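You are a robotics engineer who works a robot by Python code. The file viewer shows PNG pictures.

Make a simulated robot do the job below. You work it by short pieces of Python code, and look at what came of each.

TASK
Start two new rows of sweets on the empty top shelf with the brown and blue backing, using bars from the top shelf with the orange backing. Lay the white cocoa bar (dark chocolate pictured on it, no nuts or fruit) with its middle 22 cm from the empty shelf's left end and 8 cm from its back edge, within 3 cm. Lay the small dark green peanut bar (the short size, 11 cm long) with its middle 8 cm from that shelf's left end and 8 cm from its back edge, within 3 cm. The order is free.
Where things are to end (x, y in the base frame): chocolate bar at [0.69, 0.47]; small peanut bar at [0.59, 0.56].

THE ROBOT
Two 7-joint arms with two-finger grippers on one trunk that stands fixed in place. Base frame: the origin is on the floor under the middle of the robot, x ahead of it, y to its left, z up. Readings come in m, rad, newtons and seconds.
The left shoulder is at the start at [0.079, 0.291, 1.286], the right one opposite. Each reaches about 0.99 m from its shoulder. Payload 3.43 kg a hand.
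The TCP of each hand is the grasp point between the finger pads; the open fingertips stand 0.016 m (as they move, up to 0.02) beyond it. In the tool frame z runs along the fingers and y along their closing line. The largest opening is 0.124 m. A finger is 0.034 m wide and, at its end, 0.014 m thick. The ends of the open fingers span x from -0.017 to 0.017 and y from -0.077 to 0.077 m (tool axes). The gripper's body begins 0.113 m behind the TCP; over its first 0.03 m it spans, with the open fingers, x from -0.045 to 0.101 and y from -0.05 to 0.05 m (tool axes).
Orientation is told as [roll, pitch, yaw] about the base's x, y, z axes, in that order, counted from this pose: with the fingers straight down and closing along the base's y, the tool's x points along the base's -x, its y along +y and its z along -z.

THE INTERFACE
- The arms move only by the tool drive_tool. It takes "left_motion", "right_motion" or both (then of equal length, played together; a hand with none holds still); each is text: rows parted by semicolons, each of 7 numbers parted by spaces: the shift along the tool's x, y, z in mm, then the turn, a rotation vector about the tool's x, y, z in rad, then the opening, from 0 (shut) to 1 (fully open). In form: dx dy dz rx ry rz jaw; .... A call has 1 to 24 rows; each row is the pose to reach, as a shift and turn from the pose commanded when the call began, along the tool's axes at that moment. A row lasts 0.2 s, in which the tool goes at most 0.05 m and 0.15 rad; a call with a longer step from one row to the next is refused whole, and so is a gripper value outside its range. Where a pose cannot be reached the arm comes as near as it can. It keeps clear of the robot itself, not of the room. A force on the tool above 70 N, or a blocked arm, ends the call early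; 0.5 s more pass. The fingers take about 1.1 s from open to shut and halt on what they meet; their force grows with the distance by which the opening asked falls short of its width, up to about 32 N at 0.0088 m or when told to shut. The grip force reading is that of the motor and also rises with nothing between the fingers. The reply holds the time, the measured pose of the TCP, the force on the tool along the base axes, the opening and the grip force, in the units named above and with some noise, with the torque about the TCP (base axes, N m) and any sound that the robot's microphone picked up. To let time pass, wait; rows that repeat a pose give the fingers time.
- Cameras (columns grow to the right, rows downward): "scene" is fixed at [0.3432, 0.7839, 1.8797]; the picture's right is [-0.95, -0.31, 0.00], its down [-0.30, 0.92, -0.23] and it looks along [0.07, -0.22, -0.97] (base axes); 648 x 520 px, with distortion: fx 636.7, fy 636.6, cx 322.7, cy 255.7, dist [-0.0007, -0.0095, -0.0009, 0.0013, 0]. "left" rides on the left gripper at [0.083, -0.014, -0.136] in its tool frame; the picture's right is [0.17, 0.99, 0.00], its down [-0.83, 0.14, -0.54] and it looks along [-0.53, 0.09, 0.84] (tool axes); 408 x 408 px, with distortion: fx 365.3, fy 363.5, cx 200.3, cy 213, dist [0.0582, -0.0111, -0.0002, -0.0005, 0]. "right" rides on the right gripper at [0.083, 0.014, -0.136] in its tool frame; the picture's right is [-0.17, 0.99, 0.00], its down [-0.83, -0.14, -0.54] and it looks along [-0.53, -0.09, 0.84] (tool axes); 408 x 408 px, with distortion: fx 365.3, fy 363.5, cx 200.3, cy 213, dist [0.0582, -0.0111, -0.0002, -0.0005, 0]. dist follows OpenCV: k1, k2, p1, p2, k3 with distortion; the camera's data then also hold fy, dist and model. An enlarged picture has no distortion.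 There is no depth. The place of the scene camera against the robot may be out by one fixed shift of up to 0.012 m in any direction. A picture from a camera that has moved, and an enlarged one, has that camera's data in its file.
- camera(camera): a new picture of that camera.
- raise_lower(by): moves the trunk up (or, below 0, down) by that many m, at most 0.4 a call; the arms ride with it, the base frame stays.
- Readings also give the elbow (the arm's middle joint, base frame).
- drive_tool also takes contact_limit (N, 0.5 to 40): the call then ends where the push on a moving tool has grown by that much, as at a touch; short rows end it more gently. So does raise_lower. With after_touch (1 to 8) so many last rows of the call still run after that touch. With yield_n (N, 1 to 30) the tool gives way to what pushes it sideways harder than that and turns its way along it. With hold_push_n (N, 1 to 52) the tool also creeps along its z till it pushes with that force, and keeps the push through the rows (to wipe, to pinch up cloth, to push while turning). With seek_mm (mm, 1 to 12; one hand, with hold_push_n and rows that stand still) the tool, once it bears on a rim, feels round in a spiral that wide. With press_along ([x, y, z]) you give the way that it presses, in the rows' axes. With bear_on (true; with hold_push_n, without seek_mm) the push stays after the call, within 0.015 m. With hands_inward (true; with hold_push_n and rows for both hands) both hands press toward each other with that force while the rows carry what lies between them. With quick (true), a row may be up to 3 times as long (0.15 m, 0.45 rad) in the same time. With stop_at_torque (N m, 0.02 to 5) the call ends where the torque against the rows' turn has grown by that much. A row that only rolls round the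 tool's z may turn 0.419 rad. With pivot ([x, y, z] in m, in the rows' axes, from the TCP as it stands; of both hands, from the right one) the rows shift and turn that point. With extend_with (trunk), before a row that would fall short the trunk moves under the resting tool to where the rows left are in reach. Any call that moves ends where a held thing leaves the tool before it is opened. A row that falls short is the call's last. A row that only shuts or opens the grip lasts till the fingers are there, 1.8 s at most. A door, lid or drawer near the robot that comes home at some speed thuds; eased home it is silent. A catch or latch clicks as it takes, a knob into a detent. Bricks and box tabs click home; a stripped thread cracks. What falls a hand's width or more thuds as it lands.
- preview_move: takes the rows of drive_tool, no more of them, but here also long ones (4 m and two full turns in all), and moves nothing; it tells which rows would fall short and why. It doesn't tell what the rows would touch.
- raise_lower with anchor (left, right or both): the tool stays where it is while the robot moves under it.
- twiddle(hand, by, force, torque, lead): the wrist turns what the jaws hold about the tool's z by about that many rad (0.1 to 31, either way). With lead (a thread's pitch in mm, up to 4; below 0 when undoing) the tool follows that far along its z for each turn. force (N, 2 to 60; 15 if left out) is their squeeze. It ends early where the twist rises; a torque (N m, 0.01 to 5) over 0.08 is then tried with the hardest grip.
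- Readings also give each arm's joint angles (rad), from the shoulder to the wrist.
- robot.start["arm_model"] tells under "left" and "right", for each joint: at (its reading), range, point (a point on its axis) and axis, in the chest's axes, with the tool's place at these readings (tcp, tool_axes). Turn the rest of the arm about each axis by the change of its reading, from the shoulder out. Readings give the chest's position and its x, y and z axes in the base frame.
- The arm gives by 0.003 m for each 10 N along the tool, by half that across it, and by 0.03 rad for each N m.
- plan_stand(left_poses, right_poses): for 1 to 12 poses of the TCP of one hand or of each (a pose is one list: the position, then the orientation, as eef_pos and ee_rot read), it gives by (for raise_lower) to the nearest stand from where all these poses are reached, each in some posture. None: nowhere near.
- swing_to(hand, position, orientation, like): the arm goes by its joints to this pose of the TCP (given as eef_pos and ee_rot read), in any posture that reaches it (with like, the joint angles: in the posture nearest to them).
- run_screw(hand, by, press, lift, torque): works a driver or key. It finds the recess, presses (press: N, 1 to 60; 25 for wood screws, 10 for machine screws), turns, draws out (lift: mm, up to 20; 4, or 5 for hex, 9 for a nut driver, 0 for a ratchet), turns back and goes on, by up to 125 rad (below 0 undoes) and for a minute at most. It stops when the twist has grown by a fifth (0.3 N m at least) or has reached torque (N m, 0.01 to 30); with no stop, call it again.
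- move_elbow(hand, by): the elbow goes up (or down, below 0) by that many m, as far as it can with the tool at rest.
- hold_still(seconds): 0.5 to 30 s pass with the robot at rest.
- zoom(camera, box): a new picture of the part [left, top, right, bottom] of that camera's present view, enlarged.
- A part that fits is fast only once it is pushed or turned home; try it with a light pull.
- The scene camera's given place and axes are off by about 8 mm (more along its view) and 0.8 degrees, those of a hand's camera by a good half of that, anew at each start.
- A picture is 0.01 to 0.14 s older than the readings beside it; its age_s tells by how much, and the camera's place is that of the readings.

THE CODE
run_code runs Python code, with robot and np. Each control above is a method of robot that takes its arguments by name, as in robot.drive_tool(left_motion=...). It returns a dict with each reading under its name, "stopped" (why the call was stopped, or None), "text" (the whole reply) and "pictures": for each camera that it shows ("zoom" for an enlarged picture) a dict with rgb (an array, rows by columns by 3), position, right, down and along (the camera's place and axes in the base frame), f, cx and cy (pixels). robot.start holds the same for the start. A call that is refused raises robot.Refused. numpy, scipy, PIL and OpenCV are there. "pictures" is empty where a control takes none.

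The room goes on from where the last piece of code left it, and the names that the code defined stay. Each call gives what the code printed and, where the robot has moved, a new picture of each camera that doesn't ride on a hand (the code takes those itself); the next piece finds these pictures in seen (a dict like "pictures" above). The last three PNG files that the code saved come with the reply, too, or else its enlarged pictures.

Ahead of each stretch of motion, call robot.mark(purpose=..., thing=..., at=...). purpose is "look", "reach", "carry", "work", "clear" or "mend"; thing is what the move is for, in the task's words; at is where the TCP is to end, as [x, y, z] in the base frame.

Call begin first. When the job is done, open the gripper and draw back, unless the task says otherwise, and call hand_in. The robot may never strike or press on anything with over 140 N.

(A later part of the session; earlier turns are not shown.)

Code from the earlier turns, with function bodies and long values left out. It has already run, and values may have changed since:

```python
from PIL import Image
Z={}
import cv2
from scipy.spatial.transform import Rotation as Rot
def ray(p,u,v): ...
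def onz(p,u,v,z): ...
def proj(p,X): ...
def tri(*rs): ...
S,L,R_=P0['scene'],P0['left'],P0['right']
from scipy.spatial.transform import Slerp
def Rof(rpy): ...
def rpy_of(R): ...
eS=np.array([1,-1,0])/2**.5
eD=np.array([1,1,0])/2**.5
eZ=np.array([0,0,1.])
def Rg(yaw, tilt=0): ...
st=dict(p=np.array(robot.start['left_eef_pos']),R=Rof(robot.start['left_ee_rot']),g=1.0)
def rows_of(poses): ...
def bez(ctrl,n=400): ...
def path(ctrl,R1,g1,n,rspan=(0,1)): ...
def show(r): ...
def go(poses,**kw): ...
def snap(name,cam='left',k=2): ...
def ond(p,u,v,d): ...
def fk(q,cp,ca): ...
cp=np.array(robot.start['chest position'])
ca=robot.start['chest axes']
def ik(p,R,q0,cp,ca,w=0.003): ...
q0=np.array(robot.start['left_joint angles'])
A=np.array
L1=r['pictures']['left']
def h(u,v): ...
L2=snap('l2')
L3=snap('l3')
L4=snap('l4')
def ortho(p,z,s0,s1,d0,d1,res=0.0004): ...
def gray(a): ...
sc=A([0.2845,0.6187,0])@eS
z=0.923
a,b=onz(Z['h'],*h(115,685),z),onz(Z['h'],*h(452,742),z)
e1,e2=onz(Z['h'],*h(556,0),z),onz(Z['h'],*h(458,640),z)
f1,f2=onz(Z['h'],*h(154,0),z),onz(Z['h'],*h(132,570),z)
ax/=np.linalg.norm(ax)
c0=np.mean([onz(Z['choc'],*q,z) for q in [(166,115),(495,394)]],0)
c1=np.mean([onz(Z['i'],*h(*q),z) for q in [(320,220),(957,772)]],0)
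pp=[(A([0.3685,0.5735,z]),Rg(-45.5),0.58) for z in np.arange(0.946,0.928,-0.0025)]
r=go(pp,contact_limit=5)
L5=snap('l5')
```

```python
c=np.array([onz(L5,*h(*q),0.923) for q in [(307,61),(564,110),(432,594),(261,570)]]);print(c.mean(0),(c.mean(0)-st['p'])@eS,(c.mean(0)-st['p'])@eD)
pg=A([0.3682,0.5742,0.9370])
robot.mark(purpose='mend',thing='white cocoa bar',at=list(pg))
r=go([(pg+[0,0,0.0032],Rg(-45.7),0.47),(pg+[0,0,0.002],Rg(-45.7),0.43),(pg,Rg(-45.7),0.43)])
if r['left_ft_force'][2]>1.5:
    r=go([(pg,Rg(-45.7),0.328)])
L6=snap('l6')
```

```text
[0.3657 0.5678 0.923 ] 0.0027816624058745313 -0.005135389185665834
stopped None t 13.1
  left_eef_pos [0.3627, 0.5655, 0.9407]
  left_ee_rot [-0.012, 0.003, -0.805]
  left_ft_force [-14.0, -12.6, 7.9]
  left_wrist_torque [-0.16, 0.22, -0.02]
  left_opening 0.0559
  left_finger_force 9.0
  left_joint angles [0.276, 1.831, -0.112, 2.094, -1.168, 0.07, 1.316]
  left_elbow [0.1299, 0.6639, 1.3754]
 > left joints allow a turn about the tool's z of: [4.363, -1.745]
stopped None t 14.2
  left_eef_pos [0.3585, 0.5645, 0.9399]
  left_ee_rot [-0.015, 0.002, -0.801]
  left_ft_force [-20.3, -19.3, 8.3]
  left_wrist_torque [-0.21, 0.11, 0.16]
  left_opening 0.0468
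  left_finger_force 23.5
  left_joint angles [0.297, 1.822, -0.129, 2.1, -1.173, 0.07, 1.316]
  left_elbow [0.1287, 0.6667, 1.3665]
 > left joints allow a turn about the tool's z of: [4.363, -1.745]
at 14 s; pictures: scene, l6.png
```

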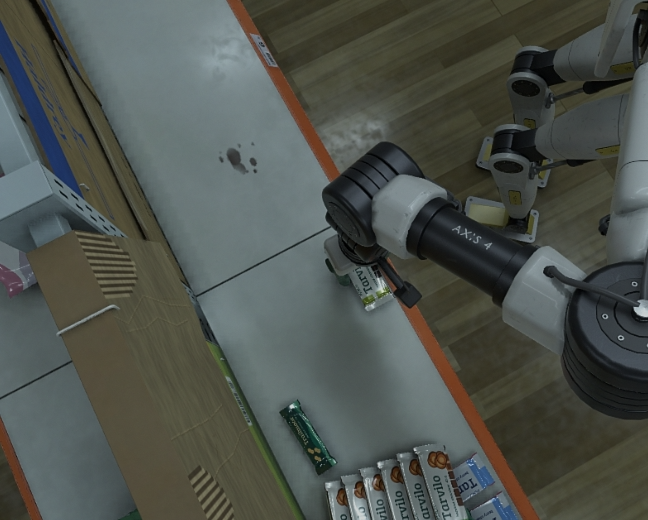

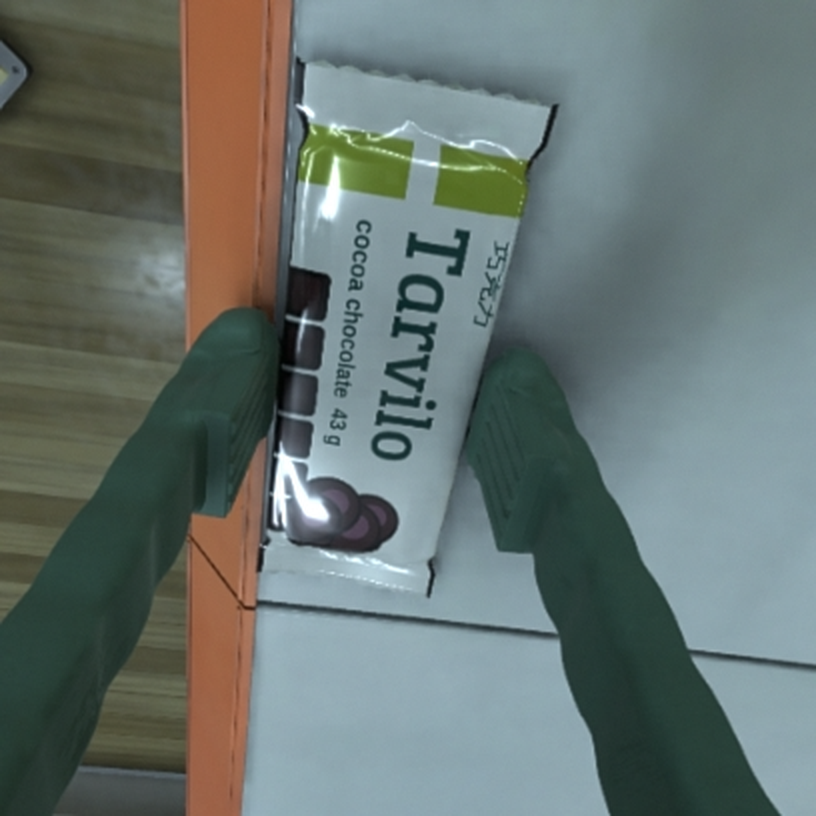

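```python
robot.mark(purpose='mend',thing='white cocoa bar',at=[0.372,0.576,0.938])
pm=A([0.3595,0.5650,0.9395])
r=go([(pm,Rg(-45.7),0.40),(pm+[0,0,0.0028],Rg(-45.7),0.41)])
L7=snap('l7')
```

```text
stopped None t 15.2
  left_eef_pos [0.3602, 0.5639, 0.9423]
  left_ee_rot [0.0, 0.003, -0.8]
  left_ft_force [-0.4, 0.5, -1.1]
  left_wrist_torque [-0.04, 0.01, -0.01]
  left_opening 0.0509
  left_finger_force 0.1
  left_joint angles [0.33, 1.829, -0.148, 2.128, -1.176, 0.052, 1.34]
  left_elbow [0.1222, 0.6643, 1.3748]
 > left joints allow a turn about the tool's z of: [4.363, -1.571]
at 15 s; pictures: scene, l7.png
```

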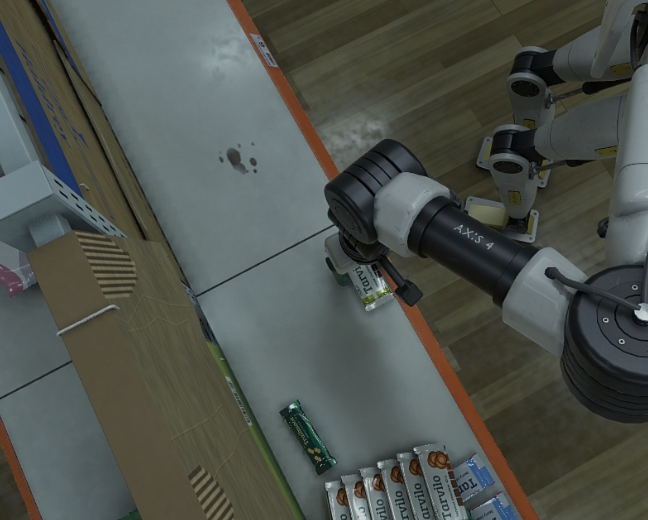

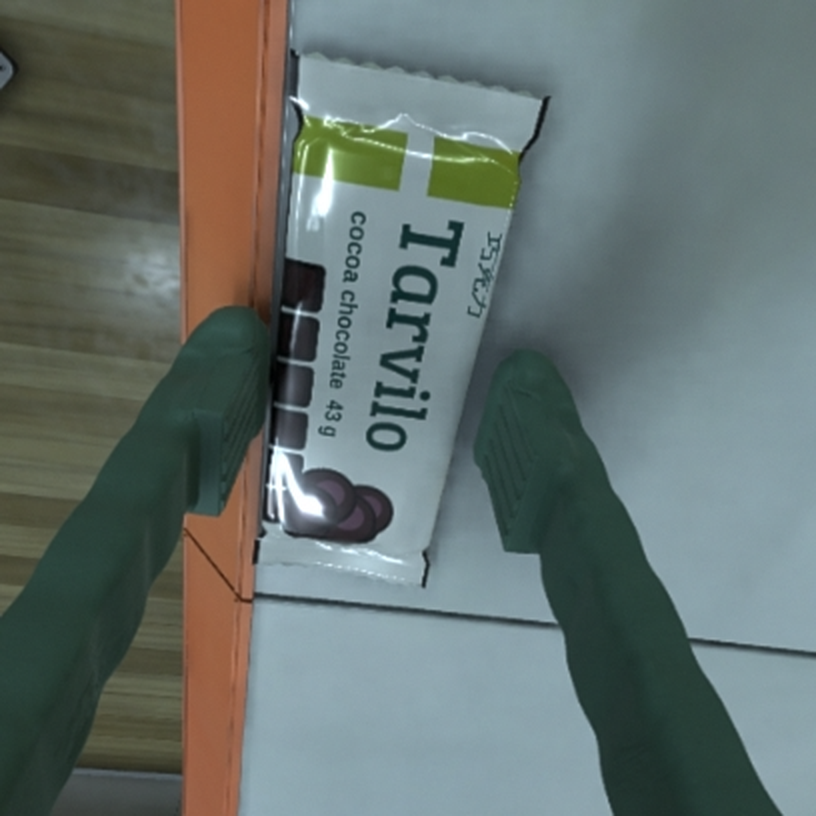

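```python
p0=st['p'].copy(); pg=p0+0.021*eD+0.001*eS; pg[2]=0.938
robot.mark(purpose='mend',thing='white cocoa bar',at=list(pg))
Rr=Rg(-45.7)
pp=[(p0+0.006*eD,Rr,0.385),(p0+0.014*eD,Rr,0.385),(A([pg[0],pg[1],0.9415]),Rr,0.385)]+[(A([pg[0],pg[1],z]),Rr,0.385) for z in np.arange(0.9395,0.930,-0.002)]
r=go(pp,contact_limit=5); st['g']=0.385
L8=snap('l8')
```

```text
stopped stopped in row 5 (left hand): the force on the tool changed by as much as was asked; the commanded pose now lies on the row's line, as far along as the tool got t 16.9
  left_eef_pos [0.3754, 0.5787, 0.9431]
  left_ee_rot [-0.003, 0.006, -0.799]
  left_ft_force [0.1, -0.8, 0.4]
  left_wrist_torque [0.01, -0.04, 0.01]
  left_opening 0.0474
  left_finger_force 0.0
  left_joint angles [0.236, 1.838, -0.063, 2.049, -1.169, 0.086, 1.293]
  left_elbow [0.1355, 0.6624, 1.3723]
 > left joints allow a turn about the tool's z of: [4.363, -1.745]
 > stopped in row 5 (left hand): the force on the tool changed by as much as was asked; the commanded pose now lies on the row's line, as far along as the tool got
at 17 s; pictures: scene, l8.png
```

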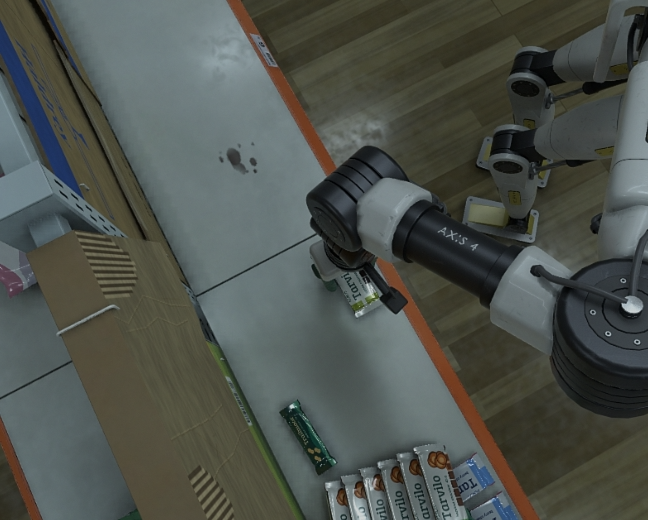

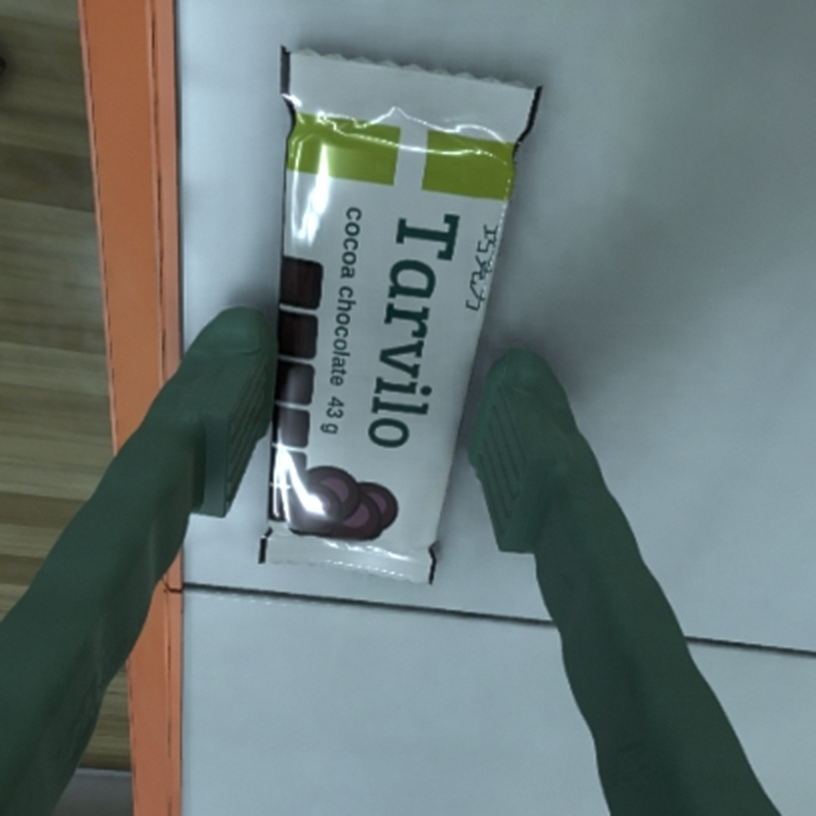

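```python
robot.mark(purpose='mend',thing='white cocoa bar',at=[0.3754,0.5787,0.940])
r=robot.drive_tool(left_motion='0 -0.5 2 0 0 0 0.385; 0 -0.5 2.5 0 0 0 0.385; 0 -0.5 2.5 0 0 0 0.385; 0 -0.5 2.5 0 0 0 0.315',hold_push_n=5)
show(r); st.update(p=A(r['left_eef_pos']),R=Rof(r['left_ee_rot']),g=0.315)
L9=snap('l9')
```

```text
stopped None t 18.6
  left_eef_pos [0.3746, 0.5775, 0.9397]
  left_ee_rot [0.0, 0.0, -0.802]
  left_ft_force [-1.0, 0.7, 3.6]
  left_wrist_torque [-0.02, 0.0, -0.04]
  left_opening 0.0462
  left_finger_force 18.9
  left_joint angles [0.239, 1.829, -0.072, 2.054, -1.166, 0.072, 1.293]
  left_elbow [0.1314, 0.6655, 1.3676]
 > left joints allow a turn about the tool's z of: [4.363, -1.745]
at 19 s; pictures: scene, l9.png
```

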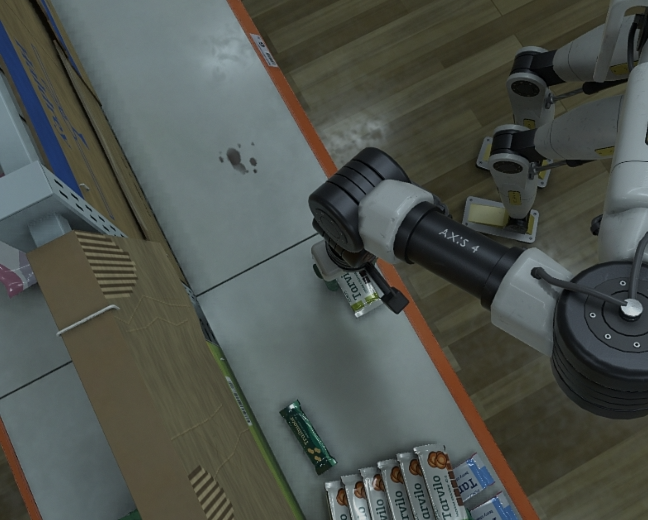

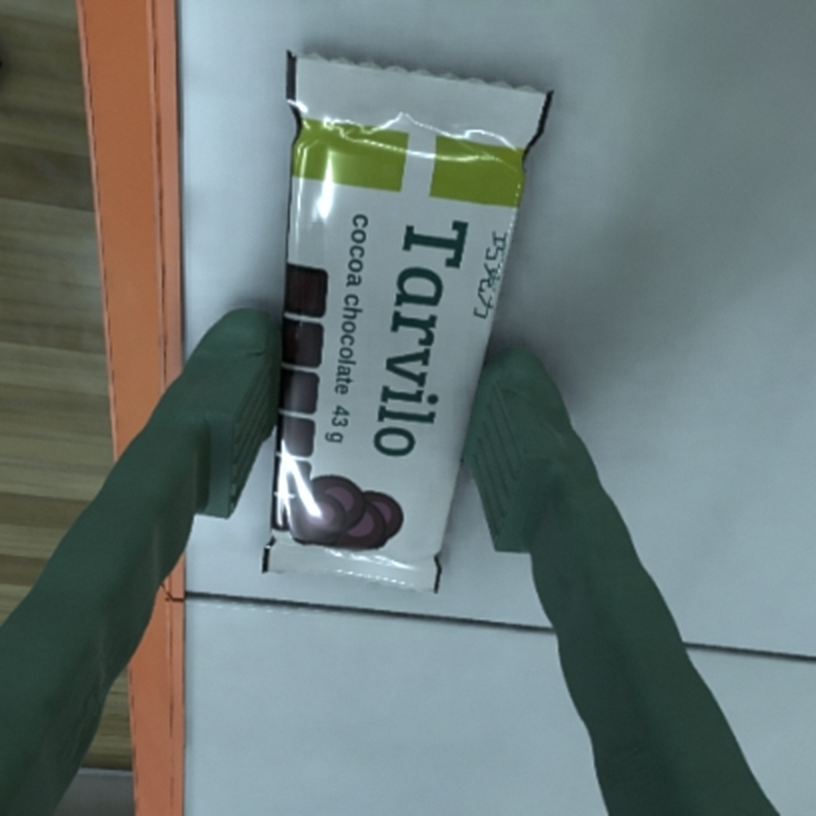

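```python
pc=A([0.689,0.468,0.9415])
robot.mark(purpose='carry',thing='white cocoa bar',at=list(pc))
p0=st['p'].copy(); n=15; sl=Slerp([0,1],Rot.from_matrix([st['R'],Rg(-45,1)])); pp=[]
zs=[0.946,0.953,0.957,0.959]+[0.960]*8+[0.959,0.956,0.952]
for i in range(1,n+1):
    t=max(0,(i-0.7)/(n-0.7)); u=0.5-0.5*np.cos(np.pi*t)
    p=p0+(pc-p0)*u; p[2]=zs[i-1]; pp.append((p,sl(u).as_matrix(),0.315))
pv=robot.preview_move(left_motion=rows_of(pp+[(pc,Rg(-45,1),.315)]))['text'];print(pv)
if 'every row' in pv:
    r=go(pp)
    L10=snap('l10')
```

```text
every row is in reach
stopped None t 22.1
  left_eef_pos [0.6904, 0.4696, 0.9509]
  left_ee_rot [0.019, -0.001, -0.782]
  left_ft_force [0.7, 0.5, -0.2]
  left_wrist_torque [0.0, 0.04, -0.03]
  left_opening 0.0462
  left_finger_force 19.6
  left_joint angles [-0.853, 2.557, 0.915, 1.005, -1.204, 0.419, 1.23]
  left_elbow [0.4118, 0.4832, 1.3439]
 > left joints allow a turn about the tool's z of: [4.189, -1.92]
at 22 s; pictures: scene, l10.png
```

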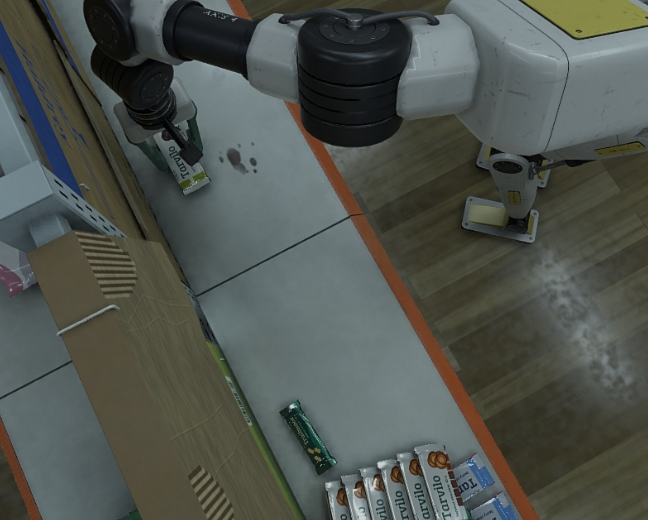

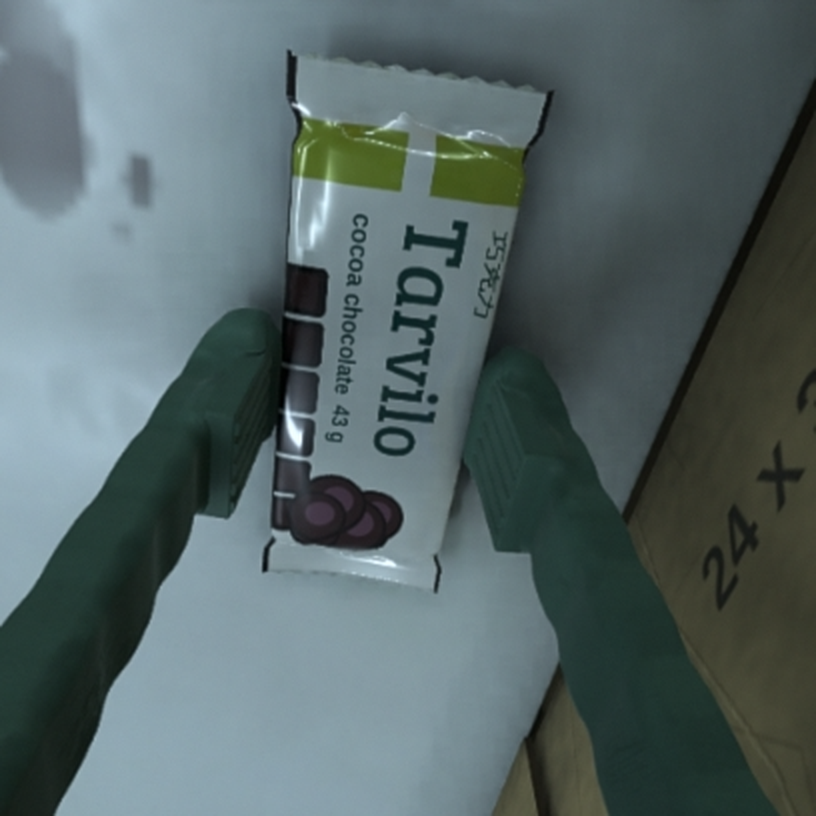

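```python
print('back edge d',[round(onz(L10,*h(*q),0.92)@eD+0.0045,4) for q in [(812,85),(625,512),(492,815)]])
robot.mark(purpose='carry',thing='white cocoa bar',at=[0.689,0.468,0.941])
Rr=Rg(-45,0.3)
r=go([(A([0.689,0.468,z]),Rr,0.315) for z in (0.947,0.9438,0.942)],contact_limit=4)
robot.mark(purpose='clear',thing='white cocoa bar',at=list(st['p']+[0,0,0.001]))
r=go([(st['p']+[0,0,0.0005],st['R'],0.42),(st['p']+[0,0,0.001],st['R'],0.52)])
L11=snap('l11')
qn=A(r['left_joint angles']);cpn=A(r['chest position']);can=r['chest axes']
def cyl(c,a,rad,l0,l1):
    u=np.cross(a,[0.1,0.2,1]);u/=np.linalg.norm(u);v=np.cross(a,u)
    return [c+a*l+rad*(np.cos(t)*u+np.sin(t)*v) for l in(l0,l1) for t in np.linspace(0,6.283,40)]
_,_,pts,axs=fk(q0,cp,ca)
im=cv2.resize(S['rgb'],None,fx=3,fy=3,interpolation=cv2.INTER_CUBIC)
for X in cyl(pts[5],axs[5],0.039,-0.042,0.042): cv2.circle(im,tuple(int(k) for k in proj(S,X)*3),2,(255,0,0),-1)
Image.fromarray(im[:750,450:1300]).save('o.png')
for t in (0,4,6,8):
    q,e=ik(A([0.366,0.826,0.942]),Rg(-40,t),qn,cpn,can);_,_,pts,axs=fk(q,cpn,can)
    print(t,q,axs[5]@eD,max(X@eD for X in cyl(pts[5],axs[5],0.039,-0.042,0.042)),pts[4]@eD,pts[4][2])
```

```text
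back edge d [np.float64(0.8989), np.float64(0.8992), np.float64(0.897)]
stopped None t 23.0
  left_eef_pos [0.6904, 0.4695, 0.9392]
  left_ee_rot [0.01, 0.006, -0.785]
  left_ft_force [-0.7, 0.7, 3.1]
  left_wrist_torque [-0.09, 0.08, -0.02]
  left_opening 0.0462
  left_finger_force 19.0
  left_joint angles [-0.894, 2.559, 0.969, 0.969, -1.234, 0.394, 1.197]
  left_elbow [0.4123, 0.4789, 1.3287]
 > left joints allow a turn about the tool's z of: [4.189, -1.92]
stopped None t 24.2
  left_eef_pos [0.6906, 0.4697, 0.9395]
  left_ee_rot [0.01, 0.003, -0.782]
  left_ft_force [-0.2, 0.7, 0.3]
  left_wrist_torque [-0.03, 0.01, -0.02]
  left_opening 0.0637
  left_finger_force 0.0
  left_joint angles [-0.894, 2.559, 0.969, 0.969, -1.234, 0.396, 1.197]
  left_elbow [0.4123, 0.4789, 1.3287]
 > left joints allow a turn about the tool's z of: [4.189, -1.92]
0 [-0.5038  1.6475  0.8326  1.0775 -1.4461  0.1144  0.4477] -0.9358186377106547 0.8961914551463491 0.8399457681348013 1.2666219215656636
4 [-0.7269  1.5637  1.1512  1.1899 -1.446  -0.0098  0.4865] -0.9193180876255477 0.879963212256323 0.8207514632910511 1.266478239129676
6 [-0.7524  1.5309  1.1937  1.2472 -1.4279 -0.0473  0.51  ] -0.9073547157001521 0.8720089954661301 0.8107350859314584 1.2655795333480608
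8 [-0.7765  1.5004  1.2281  1.3021 -1.4062 -0.0805  0.5318] -0.8946035871575886 0.864021000662216 0.8007373863268002 1.2642976999746451
at 24 s; pictures: scene, l11.png, o.png
```

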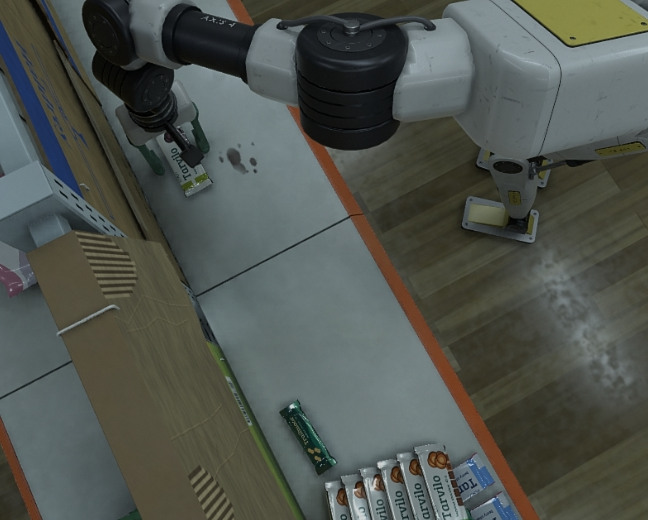

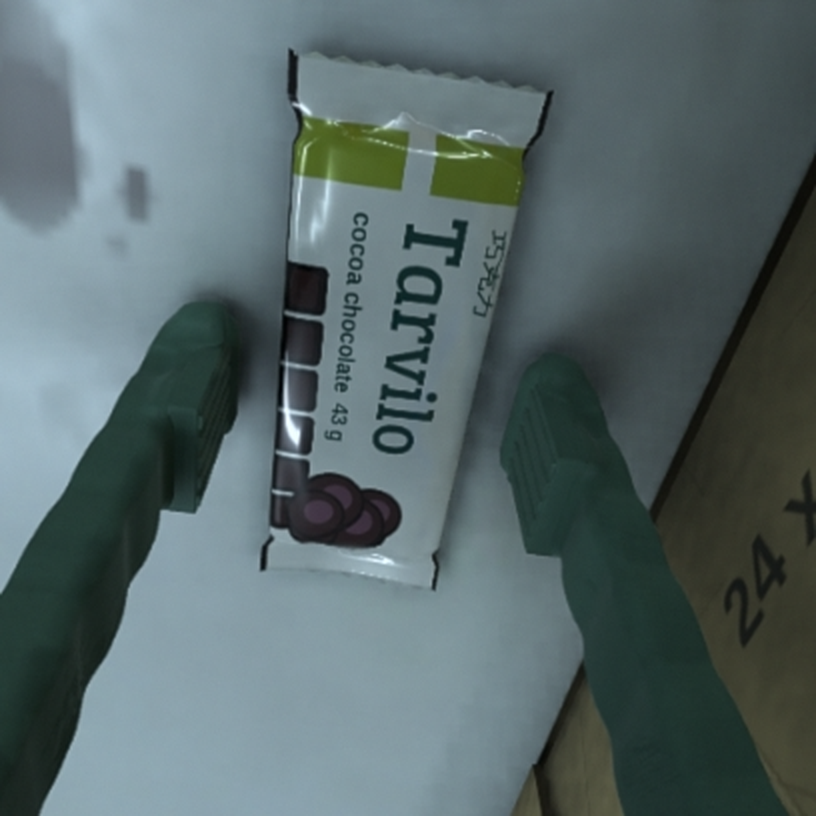

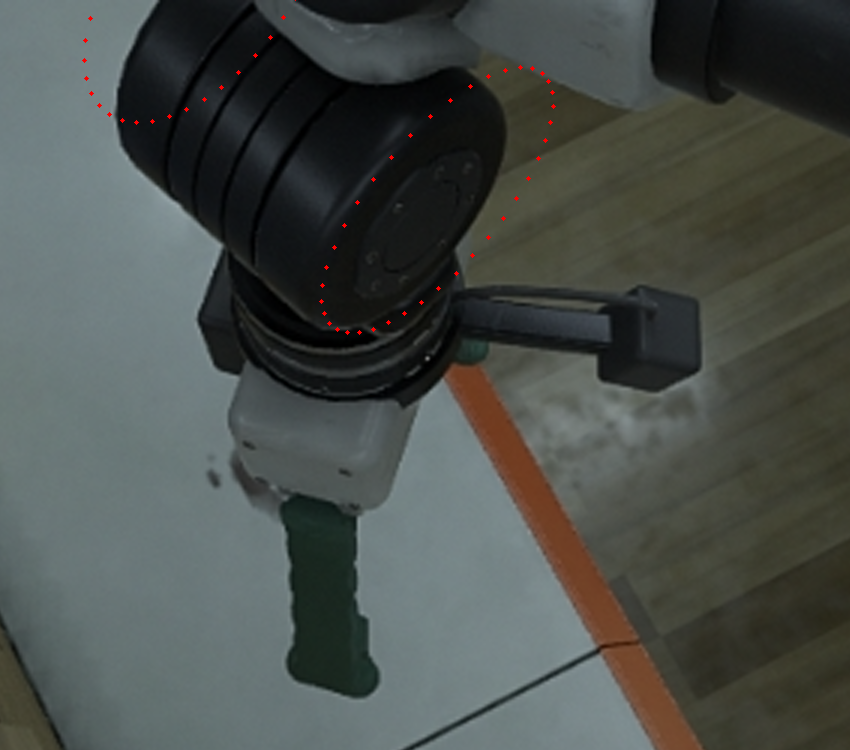

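```python
p0=st['p'].copy(); pre=A([0.362,0.822,0.975])
pp=path([p0+[0,0,0.10],p0+[0,0,0.06]-0.02*eD-0.03*eS,A([0.37,0.76,1.0]),pre],Rg(-40,8),0.44,18,rspan=(0.03,0.55))
q=qn
for p,R,g in pp:
    q,e=ik(p,R,q,cpn,can);_,_,pts,axs=fk(q,cpn,can)
    print(p,round(p@eD,3),round(g,2),'wrist d',round(max(X@eD for X in cyl(pts[5],axs[5],0.039,-0.04,0.04)),3),'j5',round(pts[4]@eD,3),round(pts[4][2],3))
print(max(np.linalg.norm(a[0]-b[0]) for a,b in zip(pp[:-1],pp[1:])))
pv=robot.preview_move(left_motion=rows_of(pp+[(A([0.366,0.826,0.941]),Rg(-40,4),.44)]))['text'];print(pv)
if 'every row' in pv:
    robot.mark(purpose='reach',thing='small dark green peanut bar',at=[0.366,0.826,0.942])
    r=go(pp)
    L12=snap('l12')
    p=robot.zoom(camera='left',box=[70,0,330,260])['pictures']['zoom'];Z['j']=p;im=Image.fromarray((255*(p['rgb']/255.)**0.7).astype(np.uint8));im.resize((816,816),Image.LANCZOS).save('j.png')
```

```text
[0.6888 0.4681 0.9534] 0.818 0.52 wrist d 0.868 j5 0.788 1.272
[0.6873 0.4688 0.9696] 0.817 0.52 wrist d 0.866 j5 0.786 1.289
[0.6798 0.4736 0.9894] 0.816 0.51 wrist d 0.861 j5 0.782 1.309
[0.6612 0.4879 1.0023] 0.813 0.51 wrist d 0.854 j5 0.778 1.322
[0.6372 0.5083 1.0069] 0.81 0.5 wrist d 0.848 j5 0.774 1.328
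[0.6108 0.5323 1.0079] 0.808 0.5 wrist d 0.842 j5 0.77 1.329
[0.5827 0.5589 1.0071] 0.807 0.49 wrist d 0.836 j5 0.767 1.329
[0.5536 0.5874 1.0053] 0.807 0.49 wrist d 0.832 j5 0.764 1.327
[0.5242 0.6172 1.0029] 0.807 0.48 wrist d 0.828 j5 0.762 1.325
[0.4954 0.6474 1.0002] 0.808 0.47 wrist d 0.827 j5 0.763 1.322
[0.4678 0.6773 0.9974] 0.81 0.47 wrist d 0.83 j5 0.765 1.319
[0.4422 0.7062 0.9944] 0.812 0.46 wrist d 0.834 j5 0.768 1.317
[0.4192 0.7334 0.9913] 0.815 0.46 wrist d 0.837 j5 0.771 1.314
[0.3995 0.7582 0.9881] 0.819 0.45 wrist d 0.841 j5 0.769 1.309
[0.3836 0.78   0.9849] 0.823 0.45 wrist d 0.845 j5 0.771 1.305
[0.3719 0.7983 0.9815] 0.827 0.44 wrist d 0.849 j5 0.774 1.301
[0.3647 0.8125 0.9781] 0.832 0.44 wrist d 0.854 j5 0.778 1.297
[0.362 0.822 0.975] 0.837 0.44 wrist d 0.859 j5 0.783 1.294
0.0418415126979641
every row is in reach
stopped None t 29.0
  left_eef_pos [0.3592, 0.8222, 0.975]
  left_ee_rot [0.145, 0.006, -0.695]
  left_ft_force [-0.8, -0.6, -1.3]
  left_wrist_torque [-0.01, 0.01, -0.06]
  left_opening 0.0549
  left_finger_force 0.1
  left_joint angles [0.712, 1.82, -0.579, 1.436, -1.143, 0.19, 0.712]
  left_elbow [0.0866, 0.6676, 1.3706]
 > left joints allow a turn about the tool's z of: [4.887, -2.269]
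at 29 s; pictures: scene, l12.png, j.png
```

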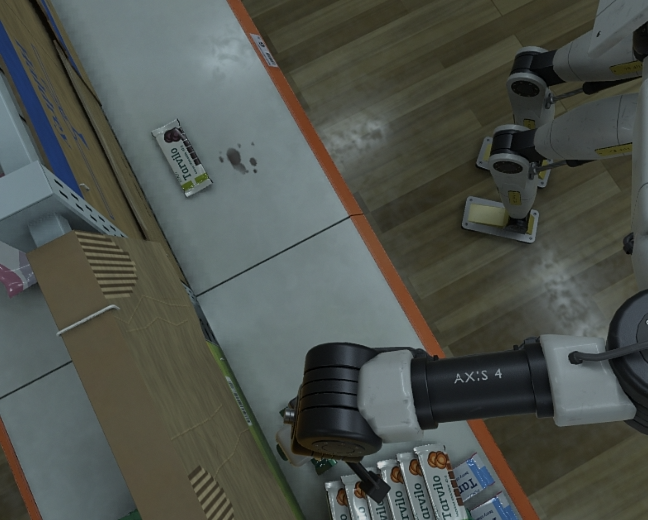

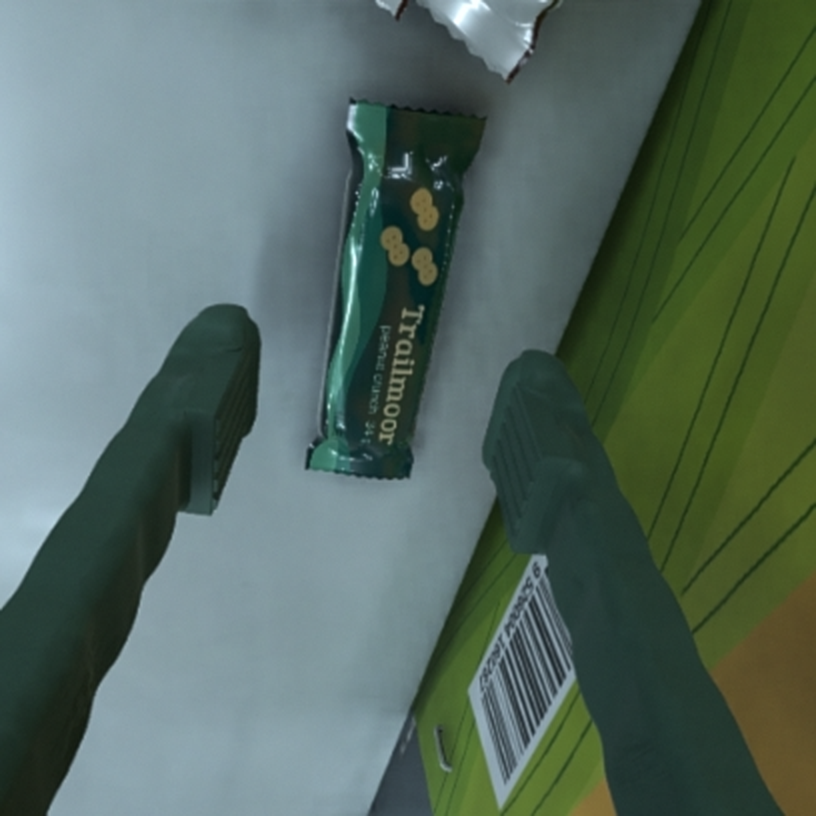

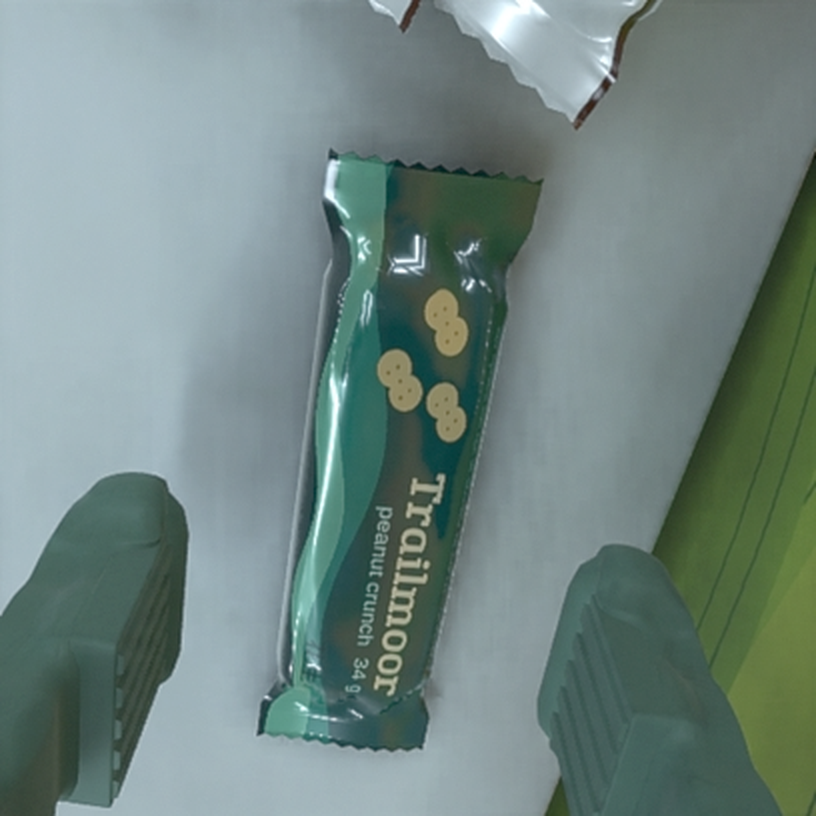

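```python
Rm=Rof(r['left_ee_rot']); bias=0.0045*Rm[:,1]
for z in [0.926,0.930]:
    c=np.array([onz(Z['j'],*h(*q),z) for q in [(330,150),(544,180),(422,750),(257,735)]])+bias; ax=(c[2]+c[3]-c[0]-c[1])/2
    print(c.mean(0),'d',c.mean(0)@eD,'len',np.linalg.norm(ax),'w',np.linalg.norm(c[1]-c[0]),np.linalg.norm(c[2]-c[3]),'ang',np.degrees(np.arctan2(ax[1],ax[0])))
    print('body w',(onz(Z['j'],*h(476,470),z)-onz(Z['j'],*h(300,445),z))@Rg(-40)[:,1])
print('back',[round((onz(L12,*h(*q),0.92)+bias)@eD,4) for q in [(700,0),(556,350),(412,708)]])
# relative height of the printed peanuts over the crimp
for a,b in [((454,368),(330,150)),((365,428),(544,180)),((178,127),(422,750)),((266,68),(257,735)),((360,346),(446,322)),((358,308),(399,380)),((328,311),(446,412))]:
    o,rr=ray(Z['pea'],*a);o2,r2=ray(Z['j'],*h(*b)); print(onz(Z['pea'],*a,0.928)@eS-onz(Z['j'],*h(*b),0.928)@eS, (r2@eS)/-r2[2])
qn=A(r['left_joint angles']);cpn=A(r['chest position']);can=r['chest axes']
for t in (3,4,5,6):
    q,e=ik(A([0.365,0.826,0.942]),Rg(-40,t),qn,cpn,can);_,_,pts,axs=fk(q,cpn,can)
    print(t,max(X@eD for X in cyl(pts[5],axs[5],0.039,-0.04,0.04)),max(X@eD for X in cyl(pts[4],axs[4],0.039,-0.045,0.045)),pts[4][2])
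p=robot.zoom(camera='scene',box=[200,320,420,510])['pictures']['zoom'];im=Image.fromarray((255*(p['rgb']/255.)**0.7).astype(np.uint8));im.resize((1296,1040),Image.LANCZOS).save('k.png')
```

```text
[0.3649 0.8285 0.9267] d 0.84388511072783 len 0.10802967182921948 w 0.03281357652030331 0.03343620193067645 ang -39.93516010228149
body w 0.030885131435038547
[0.363  0.8291 0.9307] d 0.8429413432807014 len 0.1056606000785787 w 0.03209398054398094 0.032702951888337134 ang -39.93516010228152
body w 0.03020782592111227
back [np.float64(0.8985), np.float64(0.8991), np.float64(0.9004)]
-0.008418979684164218 0.14549375044919916
-0.008347738419730133 0.1267921712485303
-0.011137702239934766 0.7226886102954694
-0.008642815258730063 0.7295080819376604
-0.01037448683483616 0.2588306530270716
-0.010986062140155572 0.3184652457290827
-0.011362257133935905 0.33895975706555254
3 0.8795005041642397 0.8757541020583266 1.2665931425989396
4 0.8774869152907984 0.8716502024655461 1.2662448672635027
5 0.8746796493363794 0.8637048003000676 1.2646471375653854
6 0.8710253180945607 0.8579997734536283 1.2637852811854615
at 29 s; pictures: k.png
```

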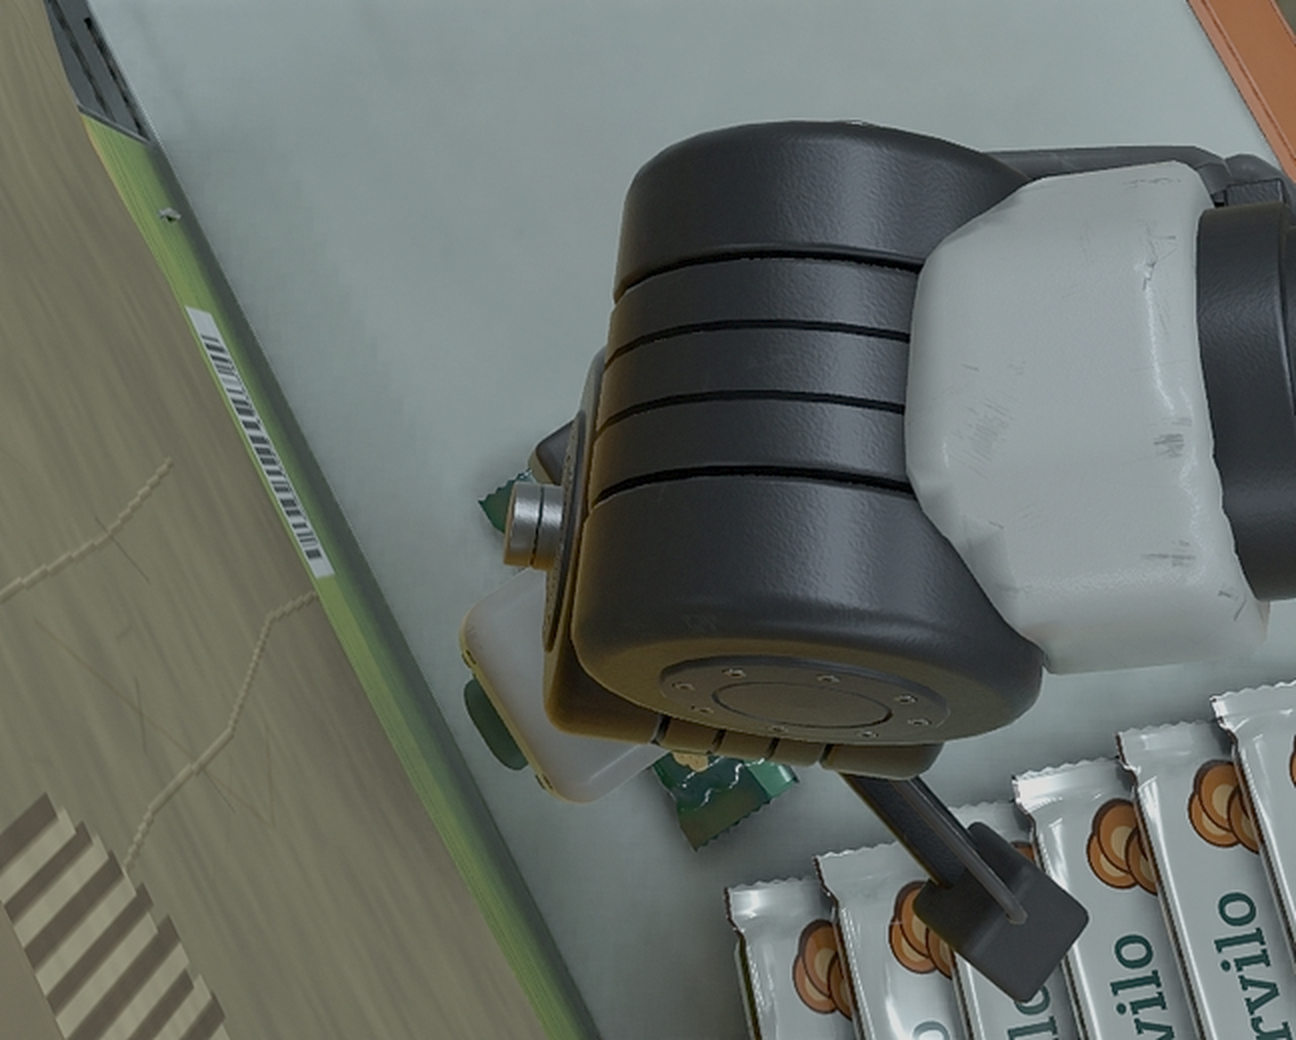

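```python
st['p']=st['p']+A([-0.0018,0.0003,-0.0005])
pg=A([0.3642,0.8287,0.9412]); Rr=Rg(-40,3)
robot.mark(purpose='reach',thing='small dark green peanut bar',at=list(pg))
pp=path([pg+[0,0,0.022],pg+[0,0,0.004]],Rr,0.35,5)
pp.append((pg+[0,0,0.003],Rr,0.28))
r=go(pp,contact_limit=5)
L13=snap('l13')
```

```text
stopped None t 30.9
  left_eef_pos [0.3652, 0.8271, 0.9446]
  left_ee_rot [0.06, 0.005, -0.696]
  left_ft_force [0.4, -0.5, 0.3]
  left_wrist_torque [-0.01, 0.02, 0.01]
  left_opening 0.0345
  left_finger_force 0.0
  left_joint angles [0.255, 1.756, -0.166, 1.25, -1.192, 0.258, 0.621]
  left_elbow [0.1251, 0.6665, 1.3418]
 > left joints allow a turn about the tool's z of: [5.236, -2.443]
 > the left forearm leant on something, up to 15 N
at 31 s; pictures: scene, l13.png
```

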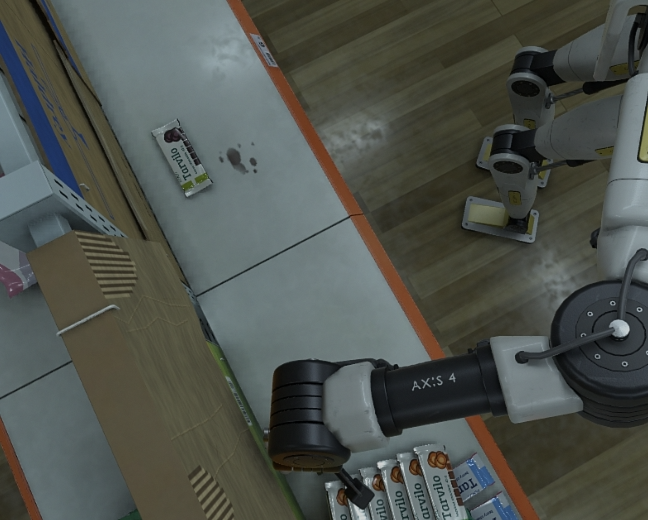

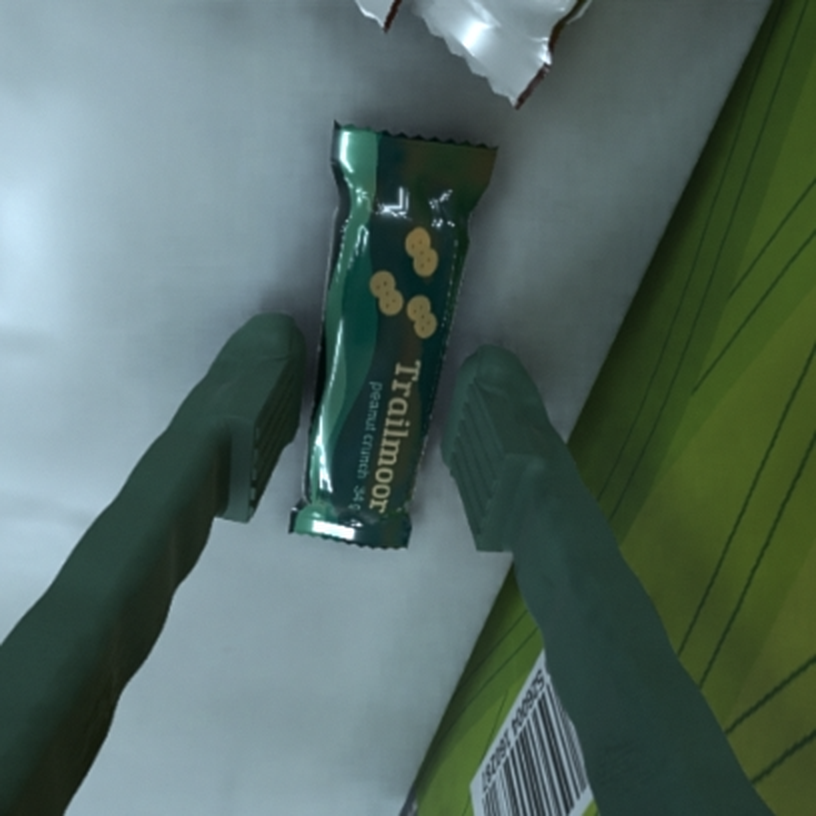

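```python
p=robot.zoom(camera='scene',box=[200,320,420,510])['pictures']['zoom'];Z['k']=p;im=np.array(Image.fromarray((255*(p['rgb']/255.)**0.7).astype(np.uint8)).resize((1296,1040),Image.LANCZOS))
qn=A(r['left_joint angles']);cpn=A(r['chest position']);can=r['chest axes']
T,_,pts,axs=fk(qn,cpn,can);print(T,pts[3:],axs[4:6])
for j in (4,5):
    C=cyl(pts[j],axs[j],0.039,-0.04,0.04); X=max(C,key=lambda X:X@eD);print(j,X@eD,X[2])
Image.fromarray(im).save('k.png')
for t in (3,5,6,7,8):
    q,e=ik(pg,Rg(-40,t),qn,cpn,can);_,_,pts,axs=fk(q,cpn,can)
    print(t,max(X@eD for X in cyl(pts[5],axs[5],0.039,-0.04,0.04)),max(X@eD for X in cyl(pts[4],axs[4],0.039,-0.04,0.04)),pts[4][2])
```

```text
[0.3646 0.8288 0.9456] [[0.1227 0.6701 1.343 ]
 [0.3588 0.7929 1.2668]
 [0.3563 0.8166 1.1902]
 [0.3582 0.8194 1.1352]] [[ 0.2497 -0.923  -0.2929]
 [-0.9679 -0.2475 -0.0451]]
4 0.8676546065760923 1.269542842634187
5 0.8836821610283323 1.1916757824887074
3 0.884967615943391 0.8689819594331071 1.262409864202078
5 0.8770238449822225 0.8593881129622404 1.2620800035717399
6 0.8731723169224742 0.8537543606463915 1.2612942338229638
7 0.8692435119755424 0.8481647707235337 1.2604458301614583
8 0.865243494213605 0.8427135592496736 1.2595782103009794
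at 31 s; pictures: k.png
```

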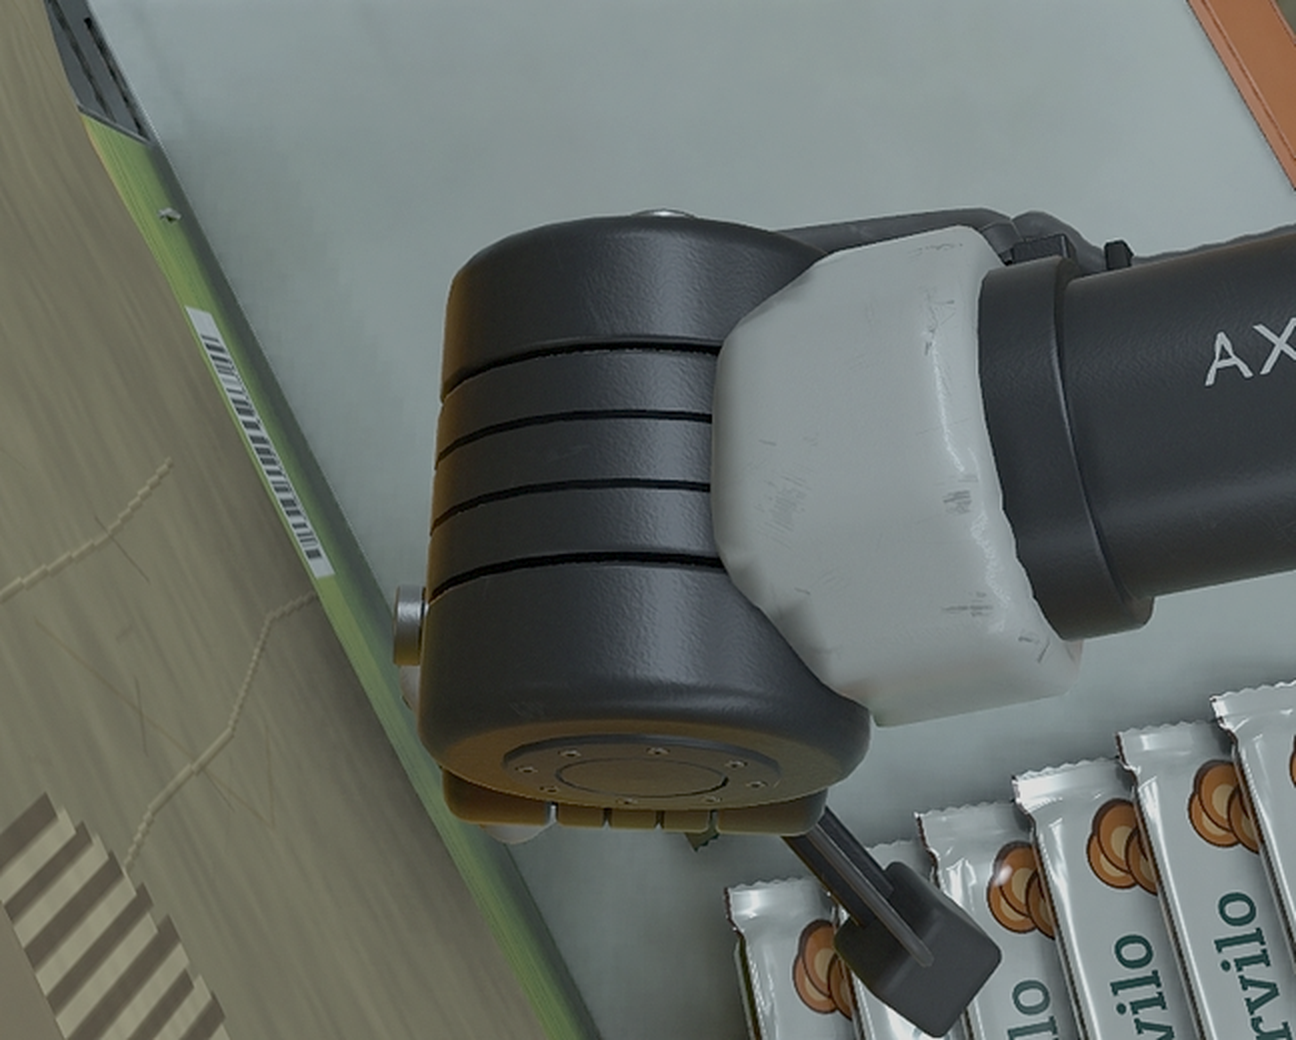

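```python
Rr=Rg(-40,5.7); pg=A([0.3642,0.8287,0.9420])
robot.mark(purpose='mend',thing='small dark green peanut bar',at=list(pg))
r=go([(pg+[0,0,0.0015],Rr,0.28),(pg,Rr,0.28)])
robot.mark(purpose='reach',thing='small dark green peanut bar',at=list(pg))
r=robot.drive_tool(left_motion='0 0 0 0 0 0 0.28; 0 0 0 0 0 0 0.185',hold_push_n=3)
show(r); st.update(p=A(r['left_eef_pos']),g=0.185)
L14=snap('l14')
```

```text
stopped None t 31.7
  left_eef_pos [0.3659, 0.8284, 0.9417]
  left_ee_rot [0.101, 0.007, -0.697]
  left_ft_force [-1.0, -1.6, 0.3]
  left_wrist_torque [-0.03, 0.02, 0.02]
  left_opening 0.0345
  left_finger_force 0.0
  left_joint angles [0.449, 1.754, -0.358, 1.318, -1.147, 0.209, 0.66]
  left_elbow [0.1101, 0.6703, 1.3433]
 > left joints allow a turn about the tool's z of: [5.236, -2.443]
 > the left forearm leant on something, up to 8 N
stopped None t 33.3
  left_eef_pos [0.3654, 0.8284, 0.9412]
  left_ee_rot [0.103, 0.006, -0.697]
  left_ft_force [-0.8, 0.3, 2.0]
  left_wrist_torque [0.02, -0.01, 0.02]
  left_opening 0.0292
  left_finger_force 18.5
  left_joint angles [0.456, 1.754, -0.367, 1.321, -1.141, 0.208, 0.661]
  left_elbow [0.1101, 0.6703, 1.3433]
 > left joints allow a turn about the tool's z of: [5.236, -2.443]
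at 33 s; pictures: scene, l14.png
```

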